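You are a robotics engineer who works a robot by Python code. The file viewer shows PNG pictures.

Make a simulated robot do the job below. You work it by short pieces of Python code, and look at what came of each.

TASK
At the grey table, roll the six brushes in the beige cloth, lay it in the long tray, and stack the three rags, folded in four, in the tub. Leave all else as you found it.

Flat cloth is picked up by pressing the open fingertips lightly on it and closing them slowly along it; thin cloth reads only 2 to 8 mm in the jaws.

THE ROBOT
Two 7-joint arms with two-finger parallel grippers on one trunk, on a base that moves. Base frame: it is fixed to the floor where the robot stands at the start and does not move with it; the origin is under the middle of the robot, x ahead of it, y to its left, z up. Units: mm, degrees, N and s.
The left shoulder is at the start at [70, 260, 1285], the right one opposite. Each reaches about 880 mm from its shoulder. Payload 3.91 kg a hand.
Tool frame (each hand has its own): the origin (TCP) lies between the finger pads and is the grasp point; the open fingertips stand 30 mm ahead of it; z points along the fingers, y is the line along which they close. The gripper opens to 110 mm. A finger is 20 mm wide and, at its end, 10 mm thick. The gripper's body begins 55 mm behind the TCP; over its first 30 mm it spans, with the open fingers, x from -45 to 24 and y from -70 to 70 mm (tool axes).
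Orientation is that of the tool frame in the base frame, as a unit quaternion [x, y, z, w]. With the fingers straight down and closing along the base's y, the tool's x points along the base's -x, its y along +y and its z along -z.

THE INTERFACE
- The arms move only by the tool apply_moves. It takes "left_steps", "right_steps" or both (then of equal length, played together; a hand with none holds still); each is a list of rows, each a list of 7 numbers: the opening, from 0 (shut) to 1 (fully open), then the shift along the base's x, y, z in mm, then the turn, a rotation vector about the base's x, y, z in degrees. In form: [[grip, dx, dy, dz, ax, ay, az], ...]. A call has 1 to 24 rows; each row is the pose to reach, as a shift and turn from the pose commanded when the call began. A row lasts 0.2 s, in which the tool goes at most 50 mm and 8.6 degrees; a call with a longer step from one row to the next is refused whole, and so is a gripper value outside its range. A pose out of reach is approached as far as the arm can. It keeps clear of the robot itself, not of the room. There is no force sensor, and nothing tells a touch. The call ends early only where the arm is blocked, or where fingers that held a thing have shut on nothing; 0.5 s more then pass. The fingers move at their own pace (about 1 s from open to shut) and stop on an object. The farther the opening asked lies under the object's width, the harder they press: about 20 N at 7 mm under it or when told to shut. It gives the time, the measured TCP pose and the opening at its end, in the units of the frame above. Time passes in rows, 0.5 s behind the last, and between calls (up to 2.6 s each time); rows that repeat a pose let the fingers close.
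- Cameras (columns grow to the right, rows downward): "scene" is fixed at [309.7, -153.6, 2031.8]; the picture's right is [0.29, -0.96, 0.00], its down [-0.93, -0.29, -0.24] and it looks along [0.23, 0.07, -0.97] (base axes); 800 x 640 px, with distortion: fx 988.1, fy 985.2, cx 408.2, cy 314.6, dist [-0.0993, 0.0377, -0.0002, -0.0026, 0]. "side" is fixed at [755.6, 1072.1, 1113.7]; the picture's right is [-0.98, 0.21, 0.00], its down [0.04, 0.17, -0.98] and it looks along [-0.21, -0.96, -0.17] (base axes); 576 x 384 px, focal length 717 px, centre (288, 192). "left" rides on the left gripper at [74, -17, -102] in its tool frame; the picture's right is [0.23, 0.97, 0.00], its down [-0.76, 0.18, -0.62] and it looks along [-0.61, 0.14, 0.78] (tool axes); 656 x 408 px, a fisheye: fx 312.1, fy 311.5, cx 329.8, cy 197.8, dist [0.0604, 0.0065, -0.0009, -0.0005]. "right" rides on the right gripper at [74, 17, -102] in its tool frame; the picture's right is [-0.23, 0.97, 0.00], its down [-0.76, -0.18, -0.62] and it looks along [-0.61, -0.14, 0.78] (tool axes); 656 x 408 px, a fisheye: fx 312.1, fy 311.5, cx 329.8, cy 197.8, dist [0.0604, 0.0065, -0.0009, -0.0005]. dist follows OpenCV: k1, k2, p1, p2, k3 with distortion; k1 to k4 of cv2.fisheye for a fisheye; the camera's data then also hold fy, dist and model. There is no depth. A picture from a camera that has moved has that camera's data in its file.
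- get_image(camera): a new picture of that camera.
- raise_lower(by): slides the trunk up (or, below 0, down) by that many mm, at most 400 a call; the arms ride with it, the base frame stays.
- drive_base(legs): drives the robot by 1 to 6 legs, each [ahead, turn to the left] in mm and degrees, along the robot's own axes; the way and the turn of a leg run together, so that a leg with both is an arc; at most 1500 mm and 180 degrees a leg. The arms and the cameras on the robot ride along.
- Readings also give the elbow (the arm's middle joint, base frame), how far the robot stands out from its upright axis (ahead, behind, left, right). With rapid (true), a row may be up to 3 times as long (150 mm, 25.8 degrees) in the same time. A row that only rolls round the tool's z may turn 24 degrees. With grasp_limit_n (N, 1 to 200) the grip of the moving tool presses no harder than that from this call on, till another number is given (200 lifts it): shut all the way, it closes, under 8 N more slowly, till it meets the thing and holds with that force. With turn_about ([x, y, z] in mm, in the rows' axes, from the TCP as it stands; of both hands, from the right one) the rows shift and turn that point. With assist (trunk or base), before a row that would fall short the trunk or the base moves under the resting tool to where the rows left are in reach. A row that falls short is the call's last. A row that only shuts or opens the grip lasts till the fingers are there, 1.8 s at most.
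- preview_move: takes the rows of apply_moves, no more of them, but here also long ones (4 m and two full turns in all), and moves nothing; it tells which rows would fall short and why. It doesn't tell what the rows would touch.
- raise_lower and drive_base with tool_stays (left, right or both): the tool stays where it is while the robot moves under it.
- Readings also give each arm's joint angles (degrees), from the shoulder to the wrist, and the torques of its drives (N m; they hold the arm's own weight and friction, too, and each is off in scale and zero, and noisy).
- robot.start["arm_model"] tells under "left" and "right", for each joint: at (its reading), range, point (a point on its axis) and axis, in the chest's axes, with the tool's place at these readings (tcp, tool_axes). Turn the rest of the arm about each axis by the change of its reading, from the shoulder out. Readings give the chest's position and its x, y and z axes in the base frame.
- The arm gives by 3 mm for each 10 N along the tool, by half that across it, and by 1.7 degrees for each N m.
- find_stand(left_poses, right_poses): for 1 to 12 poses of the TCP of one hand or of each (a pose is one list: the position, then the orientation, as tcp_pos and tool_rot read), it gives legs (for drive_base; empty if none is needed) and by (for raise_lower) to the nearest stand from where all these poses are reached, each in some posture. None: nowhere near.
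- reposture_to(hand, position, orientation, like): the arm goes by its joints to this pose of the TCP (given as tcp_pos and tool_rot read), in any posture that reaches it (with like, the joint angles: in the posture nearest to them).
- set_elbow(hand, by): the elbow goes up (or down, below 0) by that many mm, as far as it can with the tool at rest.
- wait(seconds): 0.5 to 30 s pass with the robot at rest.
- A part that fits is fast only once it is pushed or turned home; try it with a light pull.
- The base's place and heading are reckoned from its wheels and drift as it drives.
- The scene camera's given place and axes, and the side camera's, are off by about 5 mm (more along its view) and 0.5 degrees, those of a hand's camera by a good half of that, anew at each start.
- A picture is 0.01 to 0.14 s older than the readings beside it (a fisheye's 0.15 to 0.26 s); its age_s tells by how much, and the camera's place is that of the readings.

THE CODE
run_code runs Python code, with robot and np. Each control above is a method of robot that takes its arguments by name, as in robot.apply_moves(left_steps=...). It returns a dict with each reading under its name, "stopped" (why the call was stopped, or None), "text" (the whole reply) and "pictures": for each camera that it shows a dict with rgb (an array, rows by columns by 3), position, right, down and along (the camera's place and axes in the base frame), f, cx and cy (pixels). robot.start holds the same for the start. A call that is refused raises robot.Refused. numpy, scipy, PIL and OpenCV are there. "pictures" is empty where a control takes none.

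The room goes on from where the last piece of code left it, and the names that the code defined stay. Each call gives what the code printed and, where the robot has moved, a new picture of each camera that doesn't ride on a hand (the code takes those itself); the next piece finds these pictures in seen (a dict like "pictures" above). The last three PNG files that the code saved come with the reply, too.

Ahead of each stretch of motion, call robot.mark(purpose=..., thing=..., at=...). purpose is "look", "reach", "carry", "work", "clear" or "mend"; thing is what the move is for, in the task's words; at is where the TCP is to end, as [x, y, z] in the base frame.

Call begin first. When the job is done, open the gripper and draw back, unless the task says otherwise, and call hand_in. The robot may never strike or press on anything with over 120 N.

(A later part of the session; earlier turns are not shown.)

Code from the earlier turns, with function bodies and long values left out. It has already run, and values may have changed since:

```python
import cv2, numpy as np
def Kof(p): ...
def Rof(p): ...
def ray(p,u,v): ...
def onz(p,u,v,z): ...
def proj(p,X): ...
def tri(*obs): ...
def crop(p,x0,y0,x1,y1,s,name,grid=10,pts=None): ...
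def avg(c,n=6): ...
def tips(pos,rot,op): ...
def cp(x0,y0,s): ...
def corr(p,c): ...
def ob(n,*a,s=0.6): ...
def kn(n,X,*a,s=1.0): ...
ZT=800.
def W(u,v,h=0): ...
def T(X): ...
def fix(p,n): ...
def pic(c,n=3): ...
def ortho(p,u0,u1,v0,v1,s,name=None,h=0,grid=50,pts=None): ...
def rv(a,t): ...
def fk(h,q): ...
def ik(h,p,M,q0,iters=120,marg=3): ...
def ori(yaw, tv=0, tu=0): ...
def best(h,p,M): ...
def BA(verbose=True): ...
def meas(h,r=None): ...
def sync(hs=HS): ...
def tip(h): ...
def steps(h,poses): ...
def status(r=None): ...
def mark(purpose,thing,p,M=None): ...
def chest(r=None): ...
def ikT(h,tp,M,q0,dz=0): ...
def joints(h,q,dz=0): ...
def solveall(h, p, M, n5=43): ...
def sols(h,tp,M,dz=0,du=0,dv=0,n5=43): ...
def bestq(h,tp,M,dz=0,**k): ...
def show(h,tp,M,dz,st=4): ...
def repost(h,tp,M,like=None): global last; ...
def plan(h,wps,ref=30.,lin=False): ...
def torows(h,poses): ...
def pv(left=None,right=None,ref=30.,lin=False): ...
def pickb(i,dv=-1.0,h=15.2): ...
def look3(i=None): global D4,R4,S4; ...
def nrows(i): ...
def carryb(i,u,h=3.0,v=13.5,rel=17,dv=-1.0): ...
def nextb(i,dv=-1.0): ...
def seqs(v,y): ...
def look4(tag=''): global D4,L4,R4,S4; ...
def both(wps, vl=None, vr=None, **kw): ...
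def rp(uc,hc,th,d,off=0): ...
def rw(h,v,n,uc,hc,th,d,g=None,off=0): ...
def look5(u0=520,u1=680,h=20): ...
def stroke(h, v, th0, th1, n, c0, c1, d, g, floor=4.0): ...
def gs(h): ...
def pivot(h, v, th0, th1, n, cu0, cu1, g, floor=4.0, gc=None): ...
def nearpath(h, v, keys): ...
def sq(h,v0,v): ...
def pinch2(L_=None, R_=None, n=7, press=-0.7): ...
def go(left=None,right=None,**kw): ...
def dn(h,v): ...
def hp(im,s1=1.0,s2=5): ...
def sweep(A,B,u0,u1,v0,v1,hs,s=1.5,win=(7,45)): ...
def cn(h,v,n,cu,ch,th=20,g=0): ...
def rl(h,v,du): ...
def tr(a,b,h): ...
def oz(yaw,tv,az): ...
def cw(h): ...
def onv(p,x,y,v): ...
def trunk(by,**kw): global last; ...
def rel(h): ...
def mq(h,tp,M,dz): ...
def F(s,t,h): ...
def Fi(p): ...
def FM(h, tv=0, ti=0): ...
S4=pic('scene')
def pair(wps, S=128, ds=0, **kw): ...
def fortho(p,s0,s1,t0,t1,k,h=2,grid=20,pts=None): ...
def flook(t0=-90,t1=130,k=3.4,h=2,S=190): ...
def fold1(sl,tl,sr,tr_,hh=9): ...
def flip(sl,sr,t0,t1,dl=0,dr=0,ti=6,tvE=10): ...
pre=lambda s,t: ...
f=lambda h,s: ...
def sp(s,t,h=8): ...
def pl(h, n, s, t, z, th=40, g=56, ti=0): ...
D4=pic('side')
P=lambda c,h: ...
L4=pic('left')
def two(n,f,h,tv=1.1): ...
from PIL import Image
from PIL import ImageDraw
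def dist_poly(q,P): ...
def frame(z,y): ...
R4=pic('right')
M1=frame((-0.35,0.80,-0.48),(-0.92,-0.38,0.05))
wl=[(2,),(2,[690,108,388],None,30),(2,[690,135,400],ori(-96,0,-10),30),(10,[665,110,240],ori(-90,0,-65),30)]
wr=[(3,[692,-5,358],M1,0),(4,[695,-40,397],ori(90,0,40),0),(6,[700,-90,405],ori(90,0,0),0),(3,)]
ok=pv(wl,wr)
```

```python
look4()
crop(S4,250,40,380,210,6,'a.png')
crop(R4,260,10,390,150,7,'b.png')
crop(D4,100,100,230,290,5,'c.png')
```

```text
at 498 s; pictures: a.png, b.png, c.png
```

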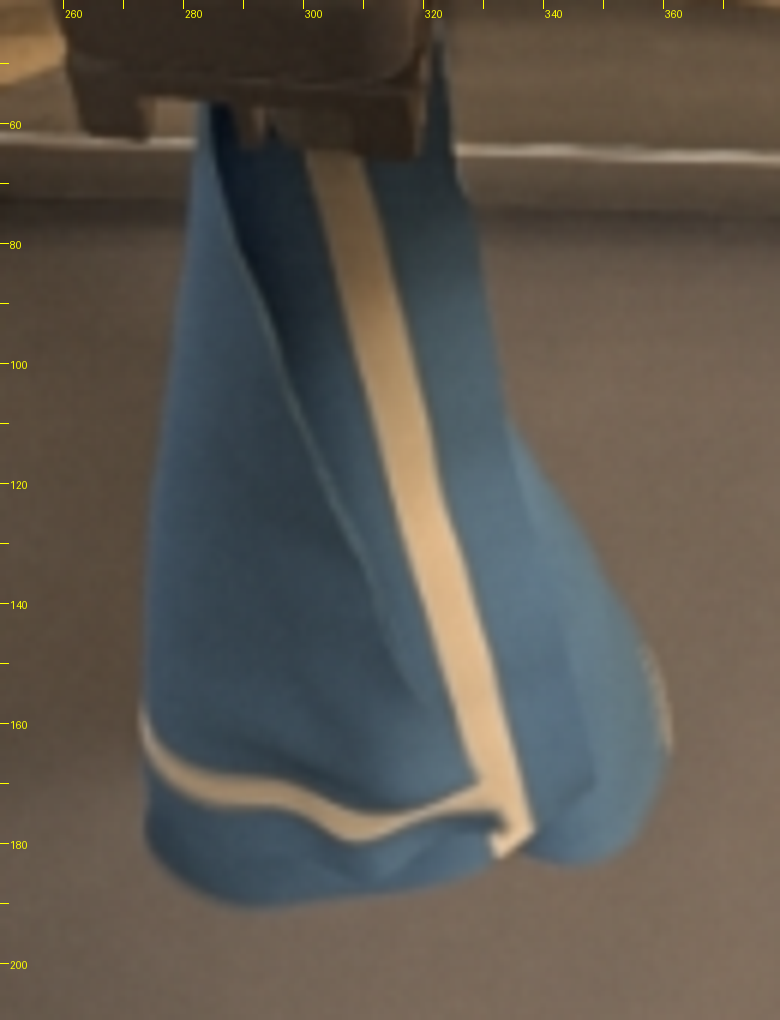

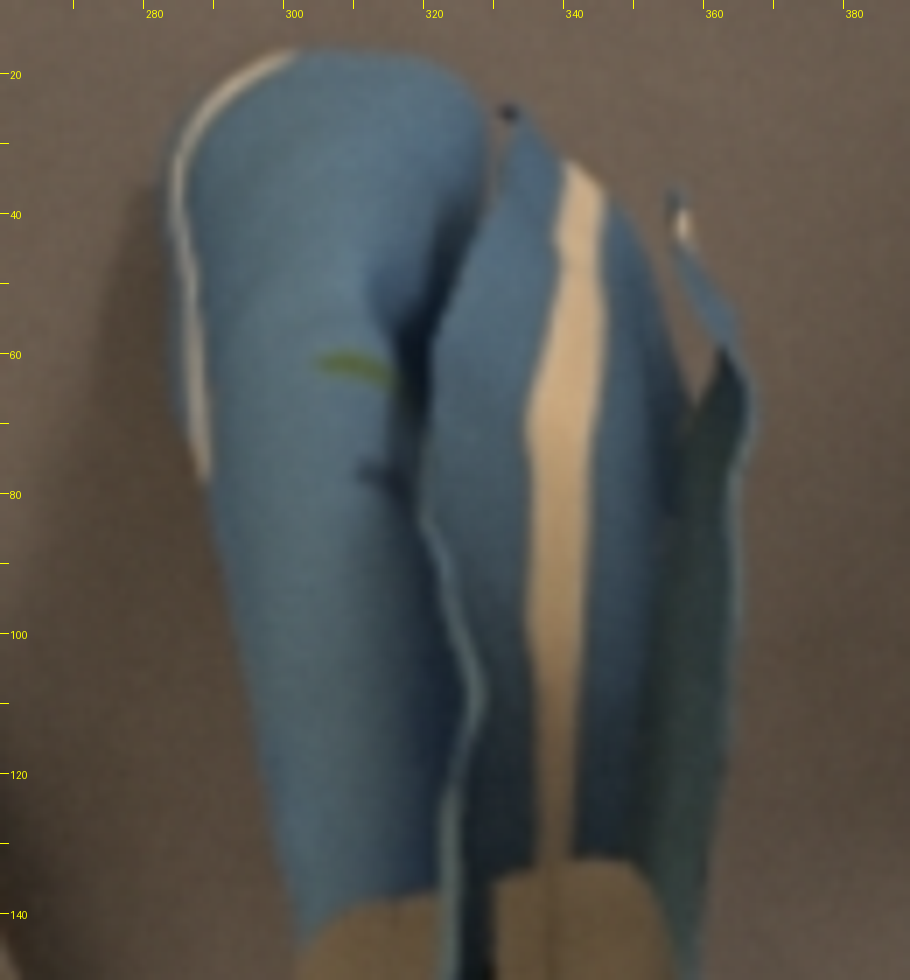

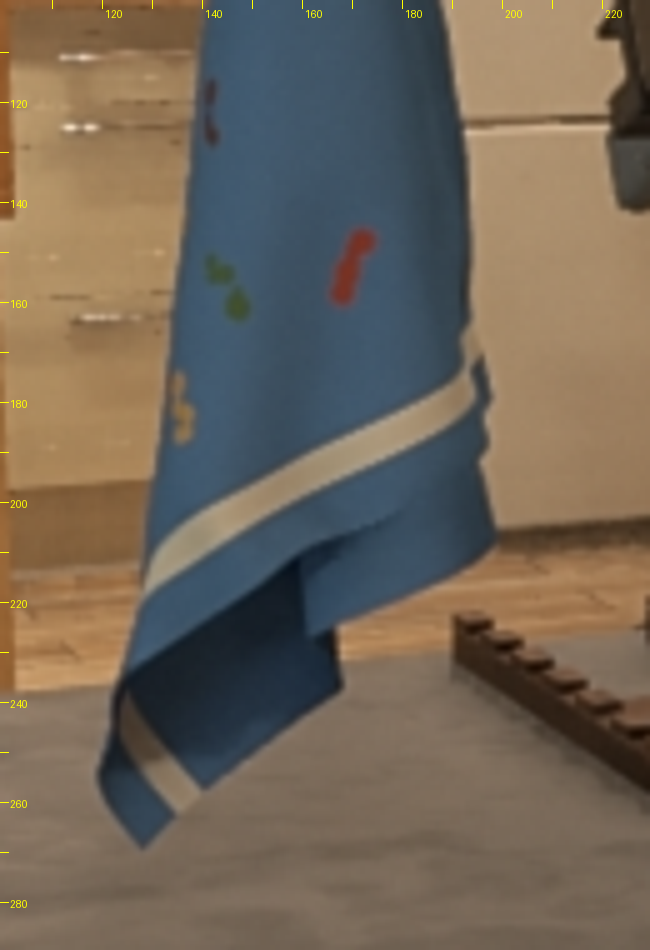

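```python
for nm,a in [('corner',((S4,333,181),(R4,355.5,36.5))),('stripe',((S4,331,172.5),(R4,357,42))),('stripe3',((S4,331,172.5),(R4,357,42),(D4,195,167)))]:
    X,e=tri(*a); print(nm,np.round(T(X),1),e, 'in D4',np.round(proj(D4,X),1))
def epi(A,pts,B,box,s,name,hs=range(100,420,10)):
    x0,y0,x1,y1=box
    im=Image.fromarray(B['rgb']).crop(box).resize(((x1-x0)*s,(y1-y0)*s),Image.LANCZOS)
    d=ImageDraw.Draw(im); cols=['red','yellow','cyan','magenta','lime','white','orange','pink']
    for (x,y),col in zip(pts,cols):
        P=[]
        for h in hs:
            q=proj(B,onz(A,x,y,ZT+h))[0]; P.append(((q[0]-x0)*s,(q[1]-y0)*s))
            if h%20==0: d.text(P[-1],str(h),fill=col)
        d.line(P,fill=col)
    im.save(name)
pts=[(331,172),(308,177),(290,171),(275,163),(310,135),(296,100),(334,180)]
epi(S4,pts,D4,(120,40,240,260),5,'a.png')
epi(S4,pts,R4,(280,10,400,150),6,'b.png')
epi(S4,pts,L4,(290,0,420,140),6,'c.png')
```

```text
corner [ 667.7 -100.6  168.7] [0.1 0.1] in D4 [[189.  169.4]]
stripe [668.3 -99.5 193.5] [0.5 0.5] in D4 [[188.5 152.2]]
stripe3 [667.7 -95.5 175. ] [7.6 0.2 7.4] in D4 [[190.  165.4]]
at 498 s; pictures: a.png, b.png, c.png
```

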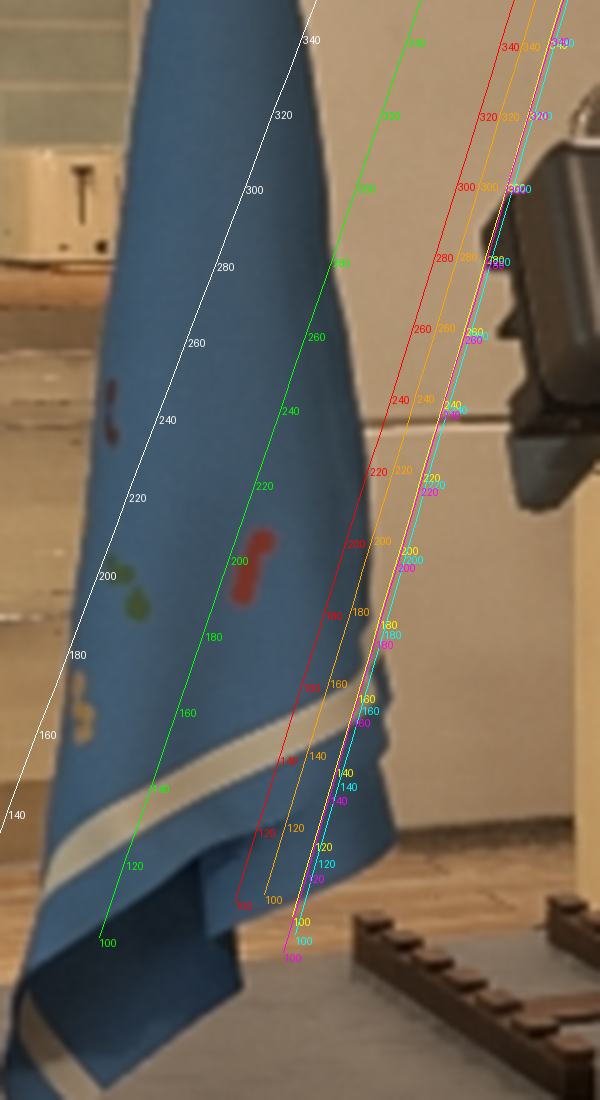

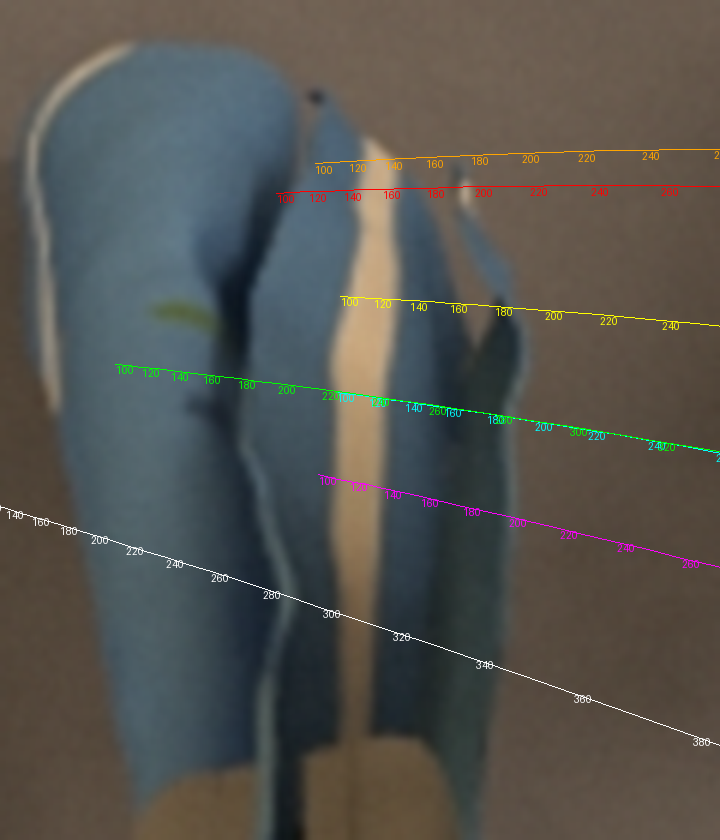

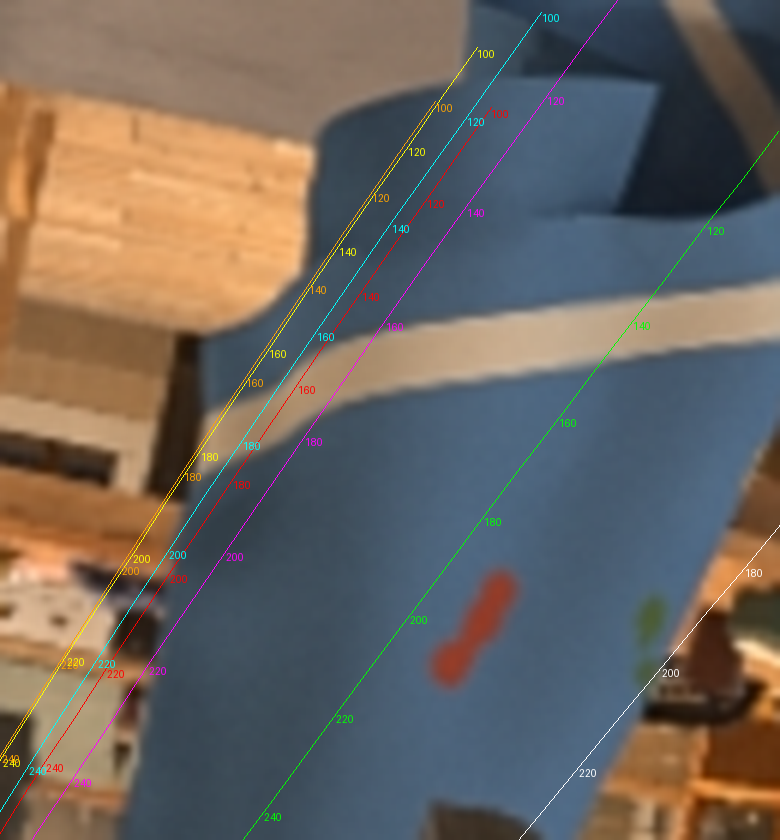

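```python
am=robot.start['arm_model']
for h in ['left','right']:
    print(h,[ (j['range']) for j in am[h]['joints']] if 'joints' in am[h] else am[h])
for p in ([700,-90,405],[760,-40,405],[780,0,405]):
  for y in (10,-10,-30,-50):
    print(p,y,end=' ')
    pv(None,[(16,p,ori(y),0)])
```

```text
left {'at': [47.62, -14.21, -12.19, 64.09, -0.84, -113.29, 19.36], 'range': [[-66.0, 170.0], [-23.0, 147.0], [-147.0, 147.0], [2.0, 144.0], [-84.0, 84.0], [-115.0, 115.0], [-172.0, 172.0]], 'point': [[69.7, 188.0, -5.9], [69.7, 260.4, -6.0], [151.0, 232.5, -80.1], [360.0, 161.1, -229.7], [573.7, 89.4, -166.3], [640.8, 65.7, -135.7], [640.9, 65.7, -190.7]], 'axis': [[0.0, -1.0, 0.0002], [0.6739, 0.0001, 0.7388], [-0.7162, 0.2456, 0.6533], [-0.3196, -0.9475, 0.0058], [-0.3732, 0.1315, 0.9184], [-0.3323, -0.9432, 0.0], [-0.0003, 0.0001, 1.0]], 'slides': [False, False, False, False, False, False, False], 'tcp': [640.9, 65.7, -325.7], 'tool_axes': [[-1.0, 0.001, -0.0003], [0.001, 1.0, -0.0001], [0.0003, -0.0001, -1.0]]}
right {'at': [86.66, 42.23, -105.42, 108.37, -73.97, -7.86, 155.39], 'range': [[-66.0, 170.0], [-23.0, 147.0], [-147.0, 147.0], [2.0, 144.0], [-84.0, 84.0], [-115.0, 115.0], [-172.0, 172.0]], 'point': [[69.7, -187.6, -5.9], [69.7, -259.9, -5.9], [153.7, -336.2, -10.7], [369.0, -492.1, -31.5], [481.9, -298.6, -99.4], [472.3, -294.2, -176.2], [472.3, -294.3, -231.2]], 'axis': [[0.0, -1.0, 0.0002], [-0.0581, -0.0002, -0.9983], [0.7392, -0.6721, -0.0429], [0.2344, 0.1971, 0.9519], [0.9005, -0.4129, -0.1363], [0.4167, 0.909, -0.0008], [0.0001, -0.0009, -1.0]], 'slides': [False, False, False, False, False, False, False], 'tcp': [472.3, -294.4, -366.2], 'tool_axes': [[-1.0, 0.0003, -0.0001], [0.0003, 1.0, -0.0009], [0.0001, -0.0009, -1.0]]}
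[700, -90, 405] 10 right 16 rows; max step 0.0 mm 5.0 deg
every row is in reach
[700, -90, 405] -10 right 16 rows; max step 0.0 mm 6.3 deg
right hand would fall short: row 16 (row 16: joint 5, 7 at its end (1 is at the shoulder); short by 1.0 mm and 9.0 degrees; another posture of the arm reaches the last pose; with assist the robot looks for a place from which the rows are in reach)
[700, -90, 405] -30 right 16 rows; max step 0.0 mm 7.5 deg
right hand would fall short: row 13, 14, 15, 16 (row 13: joint 5, 7 at its end (1 is at the shoulder); short by 1.0 mm and 6.0 degrees; another posture of the arm reaches the last pose; with assist the robot looks for a place from which the rows are in reach)
[700, -90, 405] -50 right 16 rows; max step 0.0 mm 8.8 deg
right hand would fall short: row 11, 12, 13, 14, 15, 16 (row 11: joint 5, 7 at its end (1 is at the shoulder); short by 1.0 mm and 5.0 degrees; another posture of the arm reaches the last pose; with assist the robot looks for a place from which the rows are in reach)
[760, -40, 405] 10 right 16 rows; max step 4.9 mm 5.0 deg
every row is in reach
[760, -40, 405] -10 right 16 rows; max step 4.9 mm 6.3 deg
every row is in reach
[760, -40, 405] -30 right 16 rows; max step 4.9 mm 7.5 deg
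right hand would fall short: row 15, 16 (row 15: joint 5, 7 at its end (1 is at the shoulder); short by 6.0 mm and 9.0 degrees; another posture of the arm reaches the last pose; with assist the robot looks for a place from which the rows are in reach)
[760, -40, 405] -50 right 16 rows; max step 4.9 mm 8.8 deg
right hand would fall short: row 12, 13, 14, 15, 16 (row 12: joint 5, 7 at its end (1 is at the shoulder); short by 2.0 mm and 4.0 degrees; another posture of the arm reaches the last pose; with assist the robot looks for a place from which the rows are in reach)
[780, 0, 405] 10 right 16 rows; max step 7.5 mm 5.0 deg
every row is in reach
[780, 0, 405] -10 right 16 rows; max step 7.5 mm 6.3 deg
every row is in reach
[780, 0, 405] -30 right 16 rows; max step 7.5 mm 7.5 deg
right hand would fall short: row 16 (row 16: joint 5, 7 at its end (1 is at the shoulder); short by 9.0 mm and 9.0 degrees; another posture of the arm reaches the last pose; with assist the robot looks for a place from which the rows are in reach)
[780, 0, 405] -50 right 16 rows; max step 7.5 mm 8.8 deg
right hand would fall short: row 13, 14, 15, 16 (row 13: joint 5, 7 at its end (1 is at the shoulder); short by 6.0 mm and 7.0 degrees; another posture of the arm reaches the last pose; with assist the robot looks for a place from which the rows are in reach)
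at 501 s; pictures: scene, side
```

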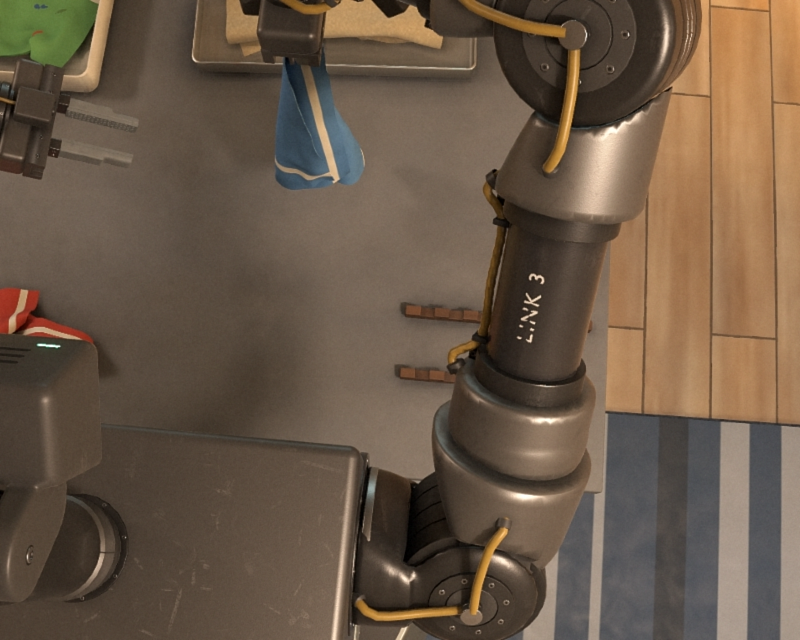

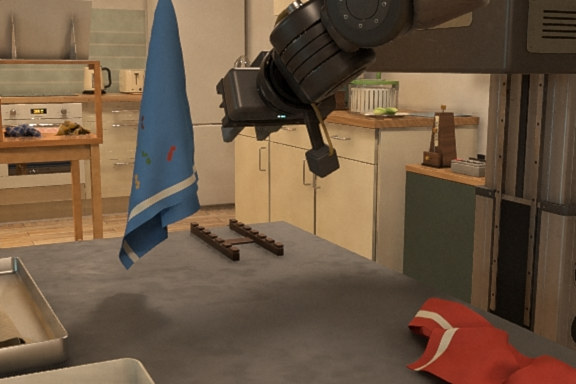

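```python
Ml=frame((0.88,-0.42,-0.2),(0.42,0.9,0))
for pr,y in (([770,0,405],-20),([760,10,405],-20),([750,20,405],-15),([770,0,405],-25)):
    wr=[(14,pr,ori(y),0),(6,)]
    c=np.array(pr[:2])+[2,33]
    wl=[(14,[c[0]-75,c[1]+30,195],Ml,30),(6,[c[0]+25,c[1]-5,185],Ml,24)]
    print(pr,y); pv(wl,wr)
```

```text
[770, 0, 405] -20
left 20 rows; max step 22.4 mm 4.7 deg
right 20 rows; max step 13.6 mm 7.9 deg
every row is in reach
[760, 10, 405] -20
left 20 rows; max step 22.7 mm 4.7 deg
right 20 rows; max step 13.9 mm 7.9 deg
right hand would fall short: row 14, 15, 16, 17, 18, 19, 20 (row 14: joint 5, 7 at its end (1 is at the shoulder); short by 1.0 mm and 3.0 degrees; another posture of the arm reaches the last pose; with assist the robot looks for a place from which the rows are in reach)
[750, 20, 405] -15
left 20 rows; max step 23.2 mm 4.7 deg
right 20 rows; max step 14.4 mm 7.5 deg
every row is in reach
[770, 0, 405] -25
left 20 rows; max step 22.4 mm 4.7 deg
right 20 rows; max step 13.6 mm 8.2 deg
right hand would fall short: row 14, 15, 16, 17, 18, 19, 20 (row 14: joint 5, 7 at its end (1 is at the shoulder); short by 1.0 mm and 6.0 degrees; another posture of the arm reaches the last pose; with assist the robot looks for a place from which the rows are in reach)
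at 501 s; pictures: scene, side
```

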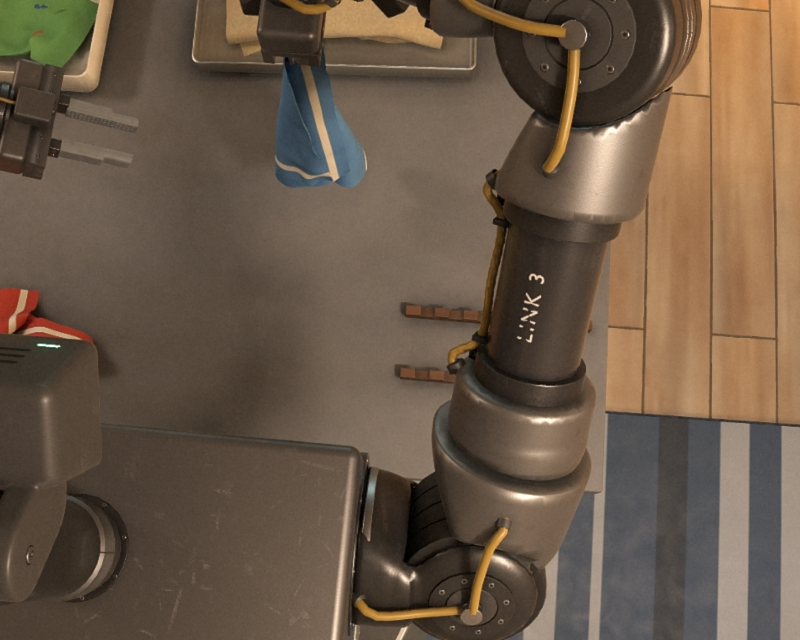

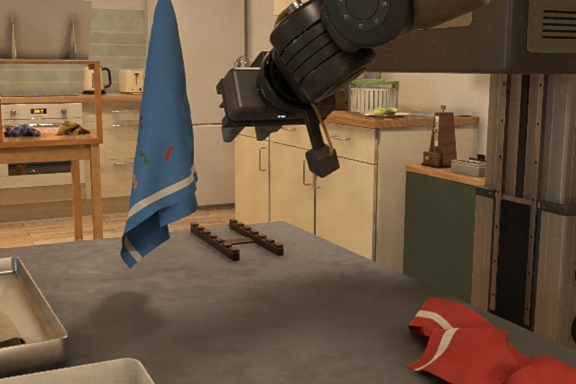

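```python
wr=[(14,[770,0,405],ori(-20),0)]
wl=[(14,[685,68,195],Ml,28)]
if pv(wl,wr):
    mark('mend','blue rag',[685,68,195],Ml)
    go(left=wl,right=wr)
    robot.wait(seconds=2)
    look4()
    crop(S4,150,0,330,170,5,'a.png')
    crop(L4,200,0,460,260,4,'b.png')
    crop(D4,40,80,240,300,4,'c.png')
```

```text
left 14 rows; max step 6.2 mm 4.7 deg
right 14 rows; max step 8.1 mm 7.9 deg
every row is in reach
left tip [686.2  68.2 195. ] err [1.2 0.2 0. ] rot err 0.7 open 30.0 q [ 29.  32. -90. 131.  64. -42.   6.] elbow [437. 431. 191.]
right tip [772.   0. 405.] err [2. 0. 0.] rot err 0.3 open 2.0 q [ 124.  -11. -116.   58.  -82.   45.  174.] elbow [ 583. -165.  675.]
t 504.3 chest z 1289.4 stopped None
at 507 s; pictures: scene, side, a.png, b.png, c.png
```

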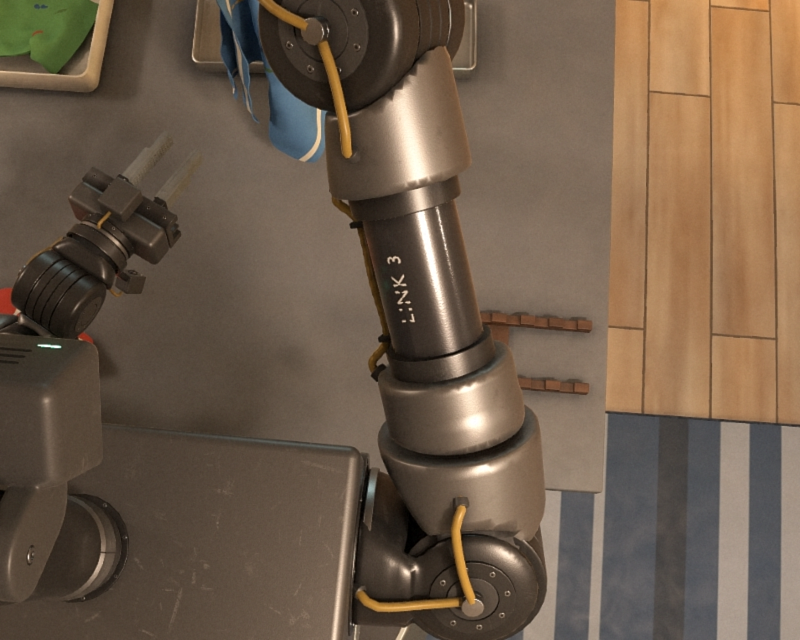

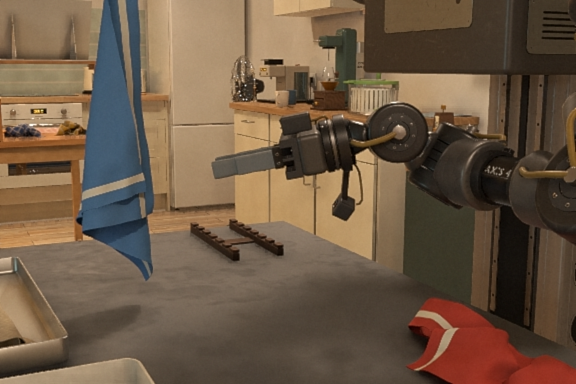

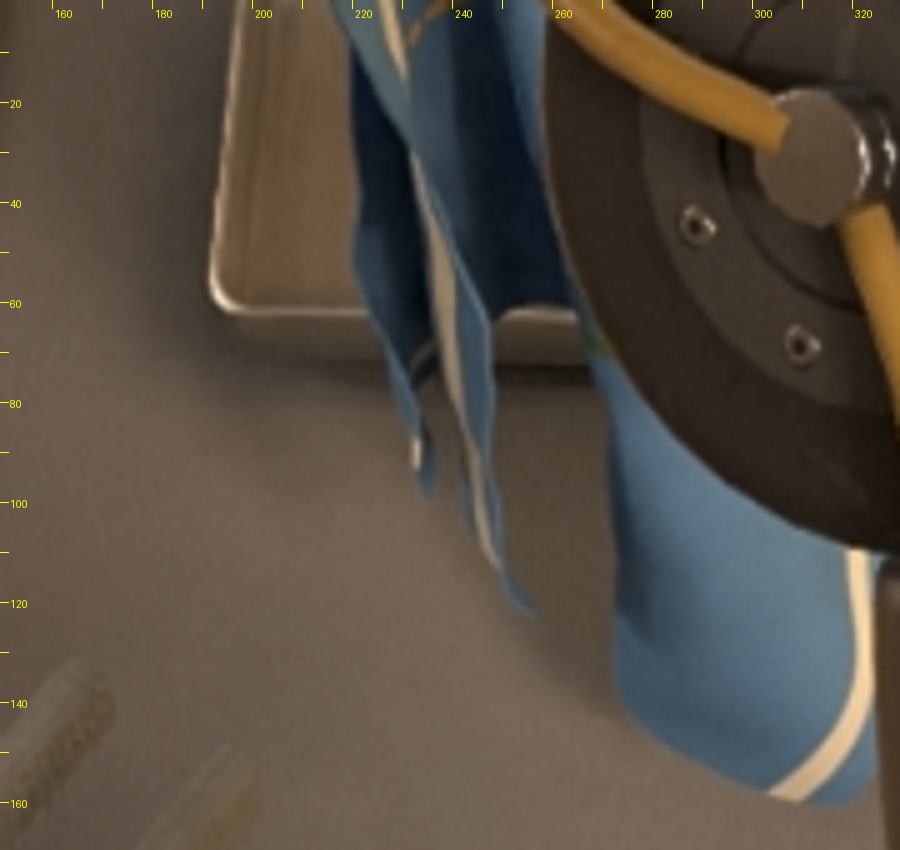

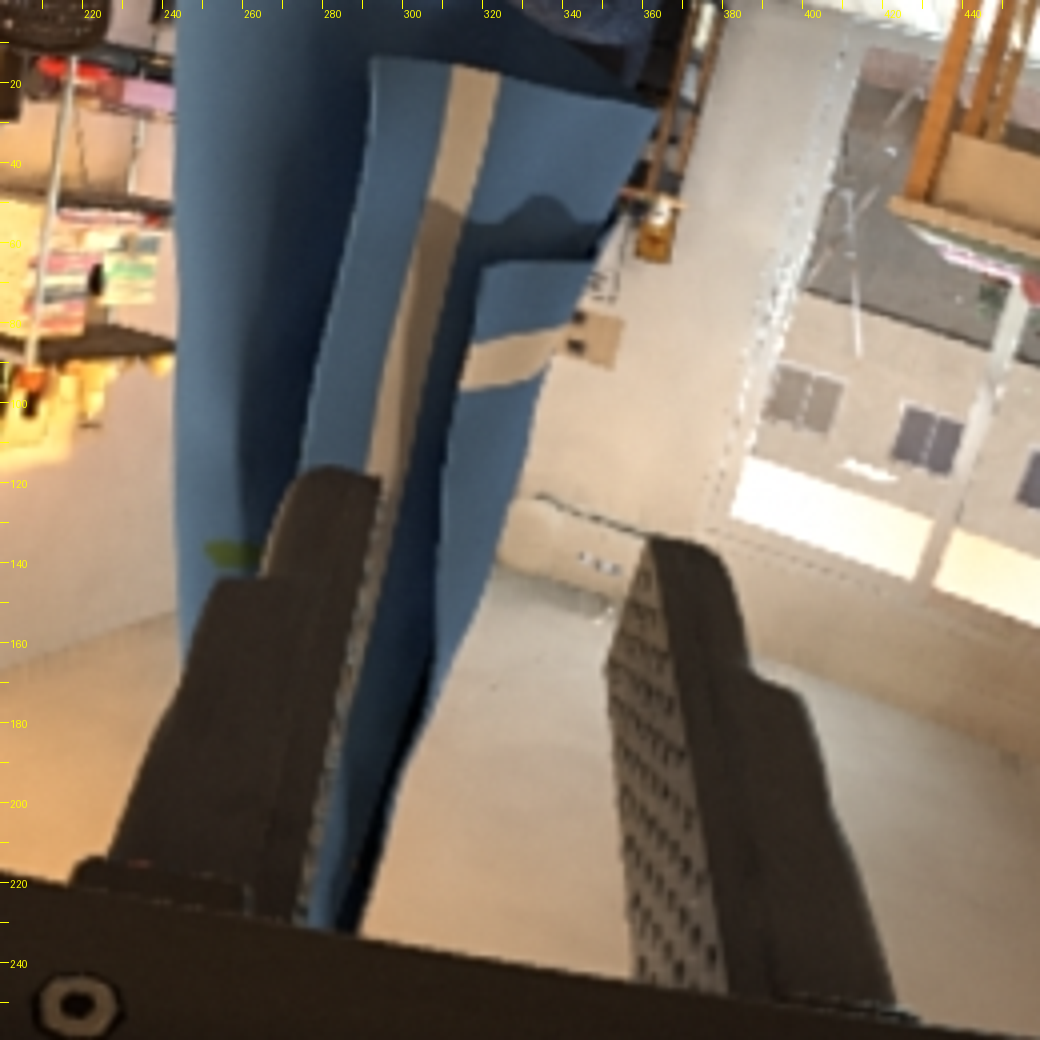

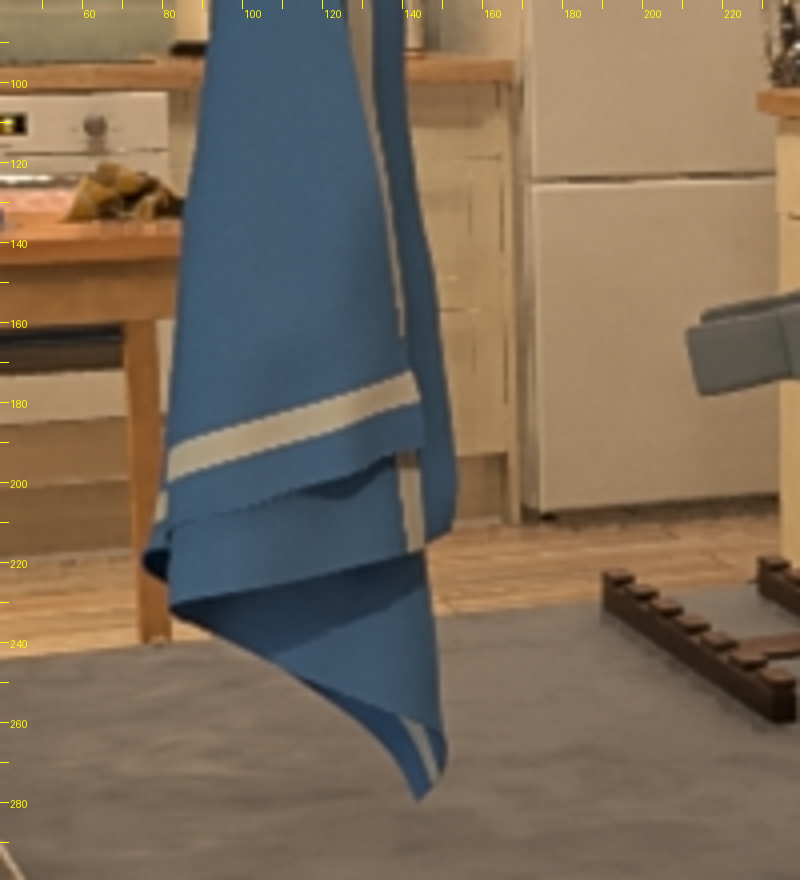

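```python
look4()
crop(S4,200,0,290,130,7,'a.png')
crop(L4,260,0,380,200,5,'b.png')
crop(D4,100,120,170,230,8,'c.png')
```

```text
at 507 s; pictures: a.png, b.png, c.png
```

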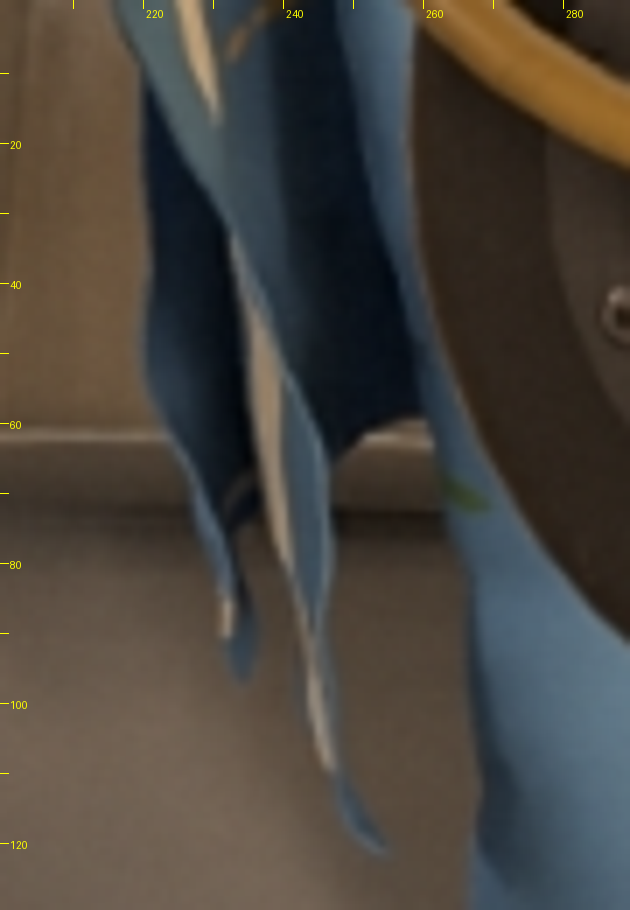

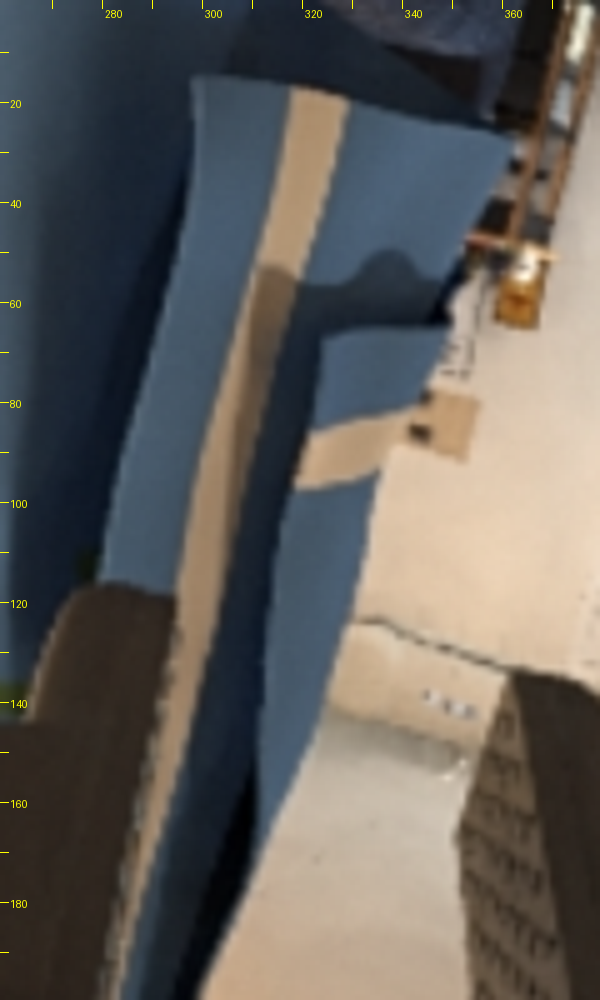

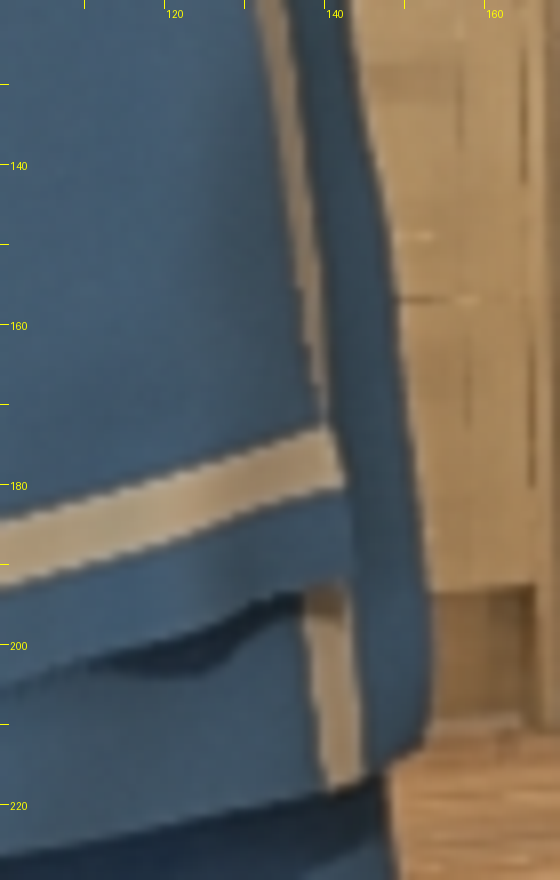

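```python
for nm,a in [('corner',((S4,234.5,97),(L4,324,67),(D4,143,192))),('corner SL',((S4,234.5,97),(L4,324,67))),('stripe lo',((S4,232,90),(L4,322,86),(D4,142.5,180.5))),('stripe hi',((S4,232,85),(L4,318.5,97),(D4,140.5,172.5))),
  ('nb corner',((S4,255,121.5),(L4,298.5,15),(D4,152.5,212.5))),('nb stripe',((S4,247,110),(L4,318,17),(D4,145,217)))]:
    X,e=tri(*a); print(nm,np.round(T(X),1),e)
# neighbour edge at higher levels: S4 points on its edge matched to the L4 edge
ed=np.array([(298.5,15),(298,35),(295,52),(291,68),(286,85),(282,100),(280,116)],float)
for x,y in [(249,113),(246,100),(245,90),(246.5,80),(246.5,70),(244,60)]:
    hs=np.arange(110,300,1.0); ds=[dist_poly(proj(L4,onz(S4,x,y,ZT+h))[0],ed) for h in hs]
    h=hs[np.argmin(ds)]; print('nb',(x,y),np.round(T(onz(S4,x,y,ZT+h)),1),round(min(ds),1))
ed=np.array([(324,67),(322,86),(318.5,97),(315,112),(312.5,130),(311.5,150),(311,165)],float)
for x,y in [(232.5,80),(229,72),(225,64),(221,55)]:
    hs=np.arange(110,300,1.0); ds=[dist_poly(proj(L4,onz(S4,x,y,ZT+h))[0],ed) for h in hs]
    h=hs[np.argmin(ds)]; print('flap',(x,y),np.round(T(onz(S4,x,y,ZT+h)),1),round(min(ds),1))
# flap stripe further in: S4 (233,69) inner face
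for (x,y) in [(233,70),(235,66)]:
    for h in (165,170,175): 
        X=onz(S4,x,y,ZT+h); print((x,y),np.round(T(X),1),np.round(proj(D4,X)[0],1),np.round(proj(L4,X)[0],1))
```

```text
corner [764.5  25.  164. ] [0.5 1.4 1.3]
corner SL [763.5  25.  165.2] [0. 0.]
stripe lo [765.7  26.1 178.3] [0.3 1.  1.1]
stripe hi [767.4  24.6 187.6] [0.3 0.6 0.7]
nb corner [749.    3.9 132.6] [0.1 0.6 0.6]
nb stripe [762.   14.3 130.7] [2.2 1.9 1.6]
nb (249, 113) [748.4   7.3 157. ] 0.3
nb (246, 100) [748.4   5.4 192. ] 0.2
nb (245, 90) [753.    4.6 208. ] 1.7
nb (246.5, 80) [763.4   3.6 212. ] 7.5
nb (246.5, 70) [773.2   4.1 217. ] 14.6
nb (244, 60) [782.7   7.4 222. ] 23.9
flap (232.5, 80) [770.  23. 196.] 0.2
flap (229, 72) [770.7  24.  214. ] 0.0
flap (225, 64) [772.1  25.9 230. ] 0.3
flap (221, 55) [775.   28.1 245. ] 0.4
(233, 70) [798.1  31.4 165. ] [116.9 193. ] [348.2  70.4]
(233, 70) [795.6  30.2 170. ] [118.6 188.5] [344.4  75.9]
(233, 70) [793.1  29.1 175. ] [120.4 184.1] [340.5  81.5]
(235, 66) [803.4  29.7 165. ] [112.1 193.1] [348.5  70.2]
(235, 66) [800.9  28.6 170. ] [113.8 188.6] [344.8  75.5]
(235, 66) [798.4  27.4 175. ] [115.6 184.2] [341.  81.]
at 507 s; pictures: none, as the robot has not moved
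```

```python
Ml2=frame((0.97,-0.10,-0.2),(0.1,0.99,0))
wl=[(4,[742,33.5,185.5],Ml2,22),(4,[790.5,30.5,175.5],Ml2,22)]
if pv(wl,None):
    mark('mend','blue rag',[790.5,30.5,175.5],Ml2)
    go(left=wl)
    look4()
    crop(S4,190,0,290,150,6,'a.png')
    crop(L4,250,40,410,240,5,'b.png')
    crop(D4,80,120,200,230,8,'c.png')
```

```text
left 8 rows; max step 20.4 mm 4.9 deg
every row is in reach
left tip [791.4  30.3 174.9] err [ 0.9 -0.2 -0.6] rot err 0.5 open 21.1 q [ 19.   5. -62. 106.  61. -38.  -7.] elbow [409. 262. 130.]
right tip [772.5  -0.2 405.3] err [ 2.5 -0.2  0.3] rot err 0.2 open 2.0 q [ 124.  -11. -116.   58.  -82.   45.  174.] elbow [ 583. -164.  675.]
t 509.3 chest z 1289.3 stopped None
at 510 s; pictures: scene, side, a.png, b.png, c.png
```

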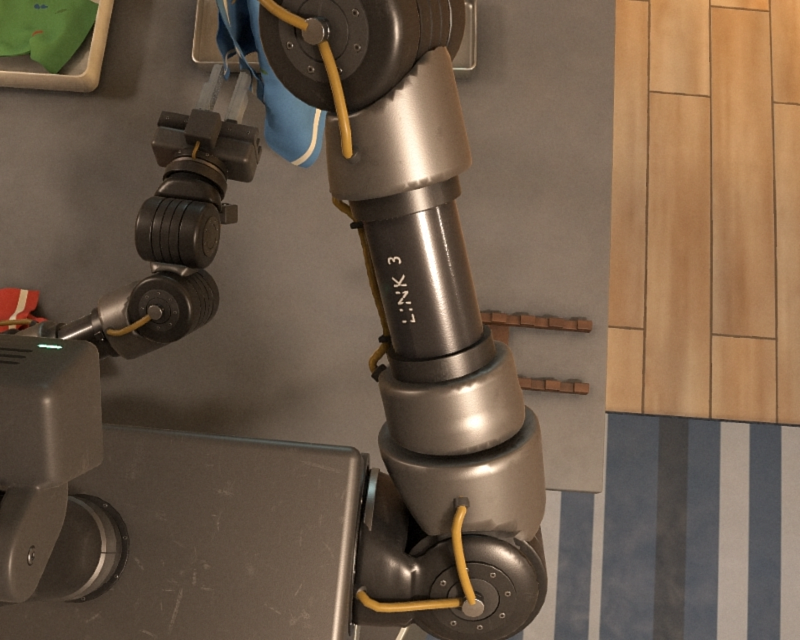

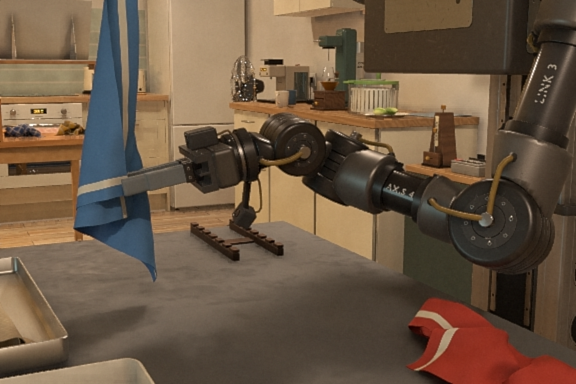

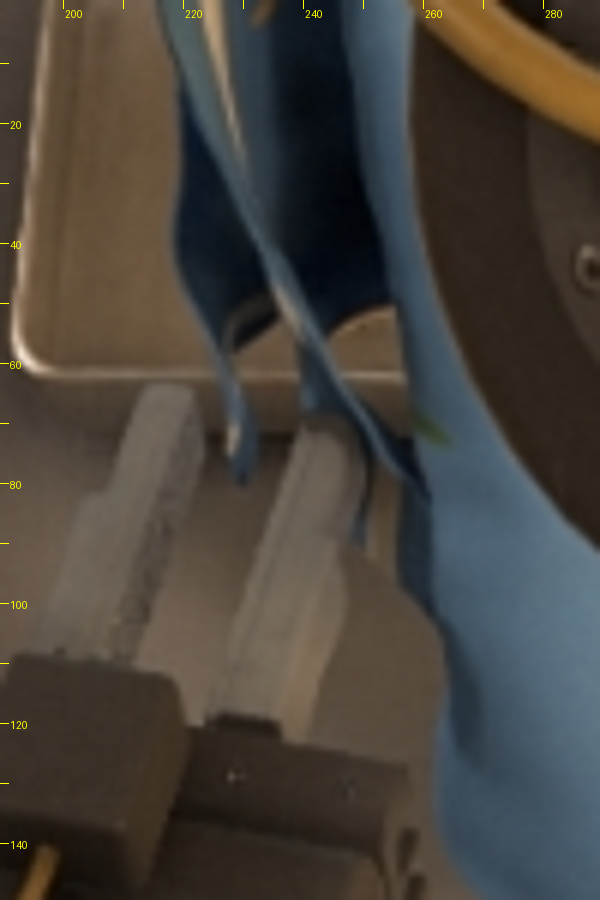

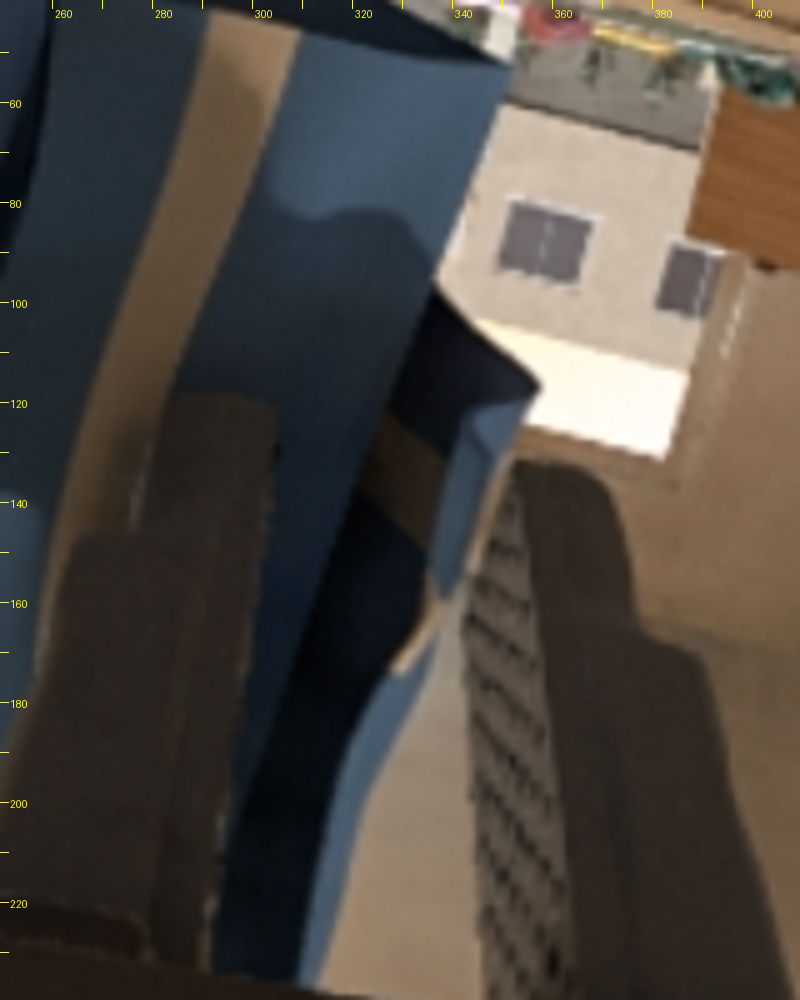

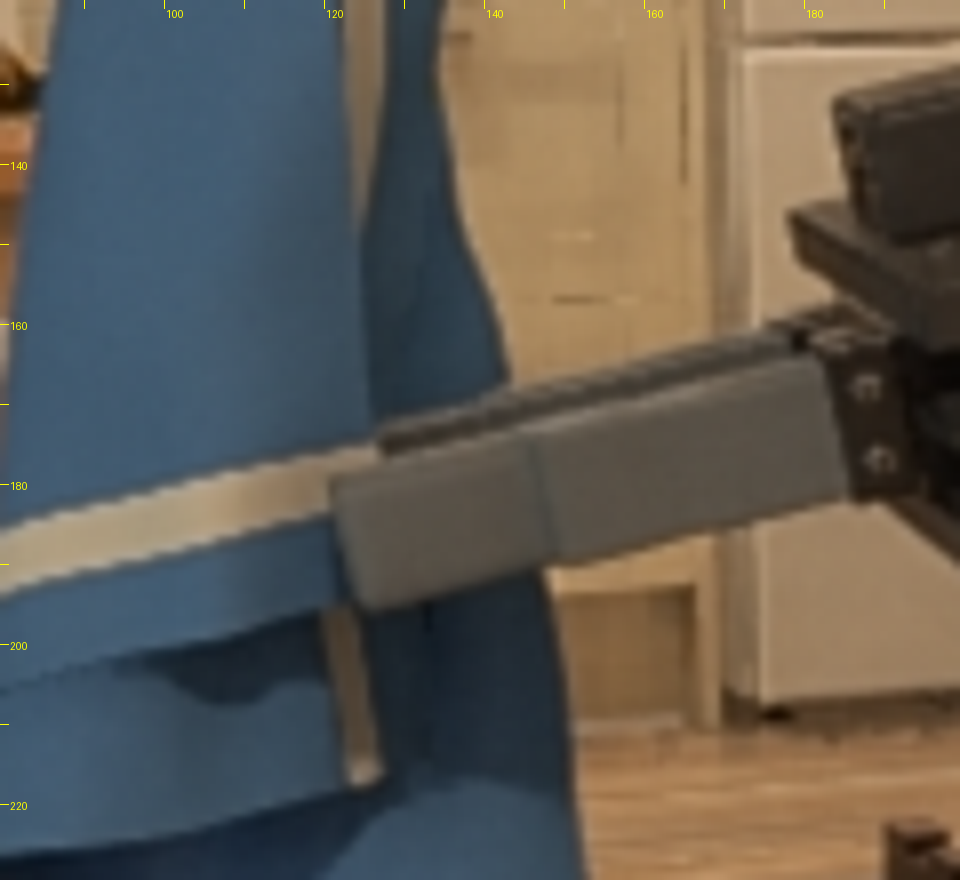

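```python
for nm,a in [('corner',((S4,229.5,80),(L4,342,121))),('stripe hi',((S4,228,70),(L4,328.5,174),(D4,126.5,174.5))),('stripe hi SL',((S4,228,70),(L4,328.5,174))),('stripe lo',((S4,228.5,75.5),(L4,335,156))),('nb stripe',((S4,248,91),(L4,309,46),(D4,122.5,217.5)))]:
    X,e=tri(*a); print(nm,np.round(T(X),1),e)
for (x,y) in [(228.5,57),(232,52),(235,50)]:
    X=onz(S4,x,y,ZT+175); print((x,y),np.round(T(X),1),np.round(proj(D4,X)[0],1),np.round(proj(L4,X)[0],1))
for (x,y) in [(240,55),(242,65),(247,70)]:
    X=onz(S4,x,y,ZT+175); print('nb',(x,y),np.round(T(X),1),np.round(proj(L4,X)[0],1))
```

```text
corner [786.6  35.2 161.6] [0.6 0.6]
stripe hi [786.2  33.9 187.4] [1.9 2.  0.5]
stripe hi SL [786.1  33.8 187.9] [2. 2.]
stripe lo [784.3  34.7 177.7] [1.9 1.9]
nb stripe [788.6  15.6 132. ] [1.9 1.9 0.9]
(228.5, 57) [809.3  36.5 175. ] [107.8 186. ] [338.4 136.1]
(232, 52) [816.1  33.3 175. ] [101.5 186. ] [333.2 131.7]
(235, 50) [819.   30.2 175. ] [ 98.5 185.7] [328.  129.2]
nb (240, 55) [813.   23.5 175. ] [315.3 128.9]
nb (242, 65) [800.3  19.4 175. ] [305.1 132.8]
nb (247, 70) [794.3  12.8 175. ] [290.3 132.8]
at 510 s; pictures: none, as the robot has not moved
```

```python
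wl=[(3,[791.5,42.5,176.5],Ml2,22),(2,)]
if pv(wl,None):
    mark('mend','blue rag',[791.5,42.5,176.5],Ml2)
    go(left=wl)
    look4()
    crop(S4,190,0,290,150,6,'a.png')
    crop(L4,250,40,410,240,5,'b.png')
    crop(D4,80,120,200,230,8,'c.png')
```

```text
left 5 rows; max step 6.0 mm 0.0 deg
every row is in reach
left tip [792.8  42.4 176.5] err [ 1.3 -0.1  0. ] rot err 0.4 open 21.1 q [ 19.   7. -61. 107.  60. -39.  -6.] elbow [408. 273. 130.]
right tip [772.5  -0.2 405.3] err [ 2.5 -0.2  0.3] rot err 0.2 open 2.0 q [ 124.  -11. -116.   58.  -82.   45.  174.] elbow [ 583. -164.  675.]
t 511.3 chest z 1289.3 stopped None
at 512 s; pictures: scene, side, a.png, b.png, c.png
```

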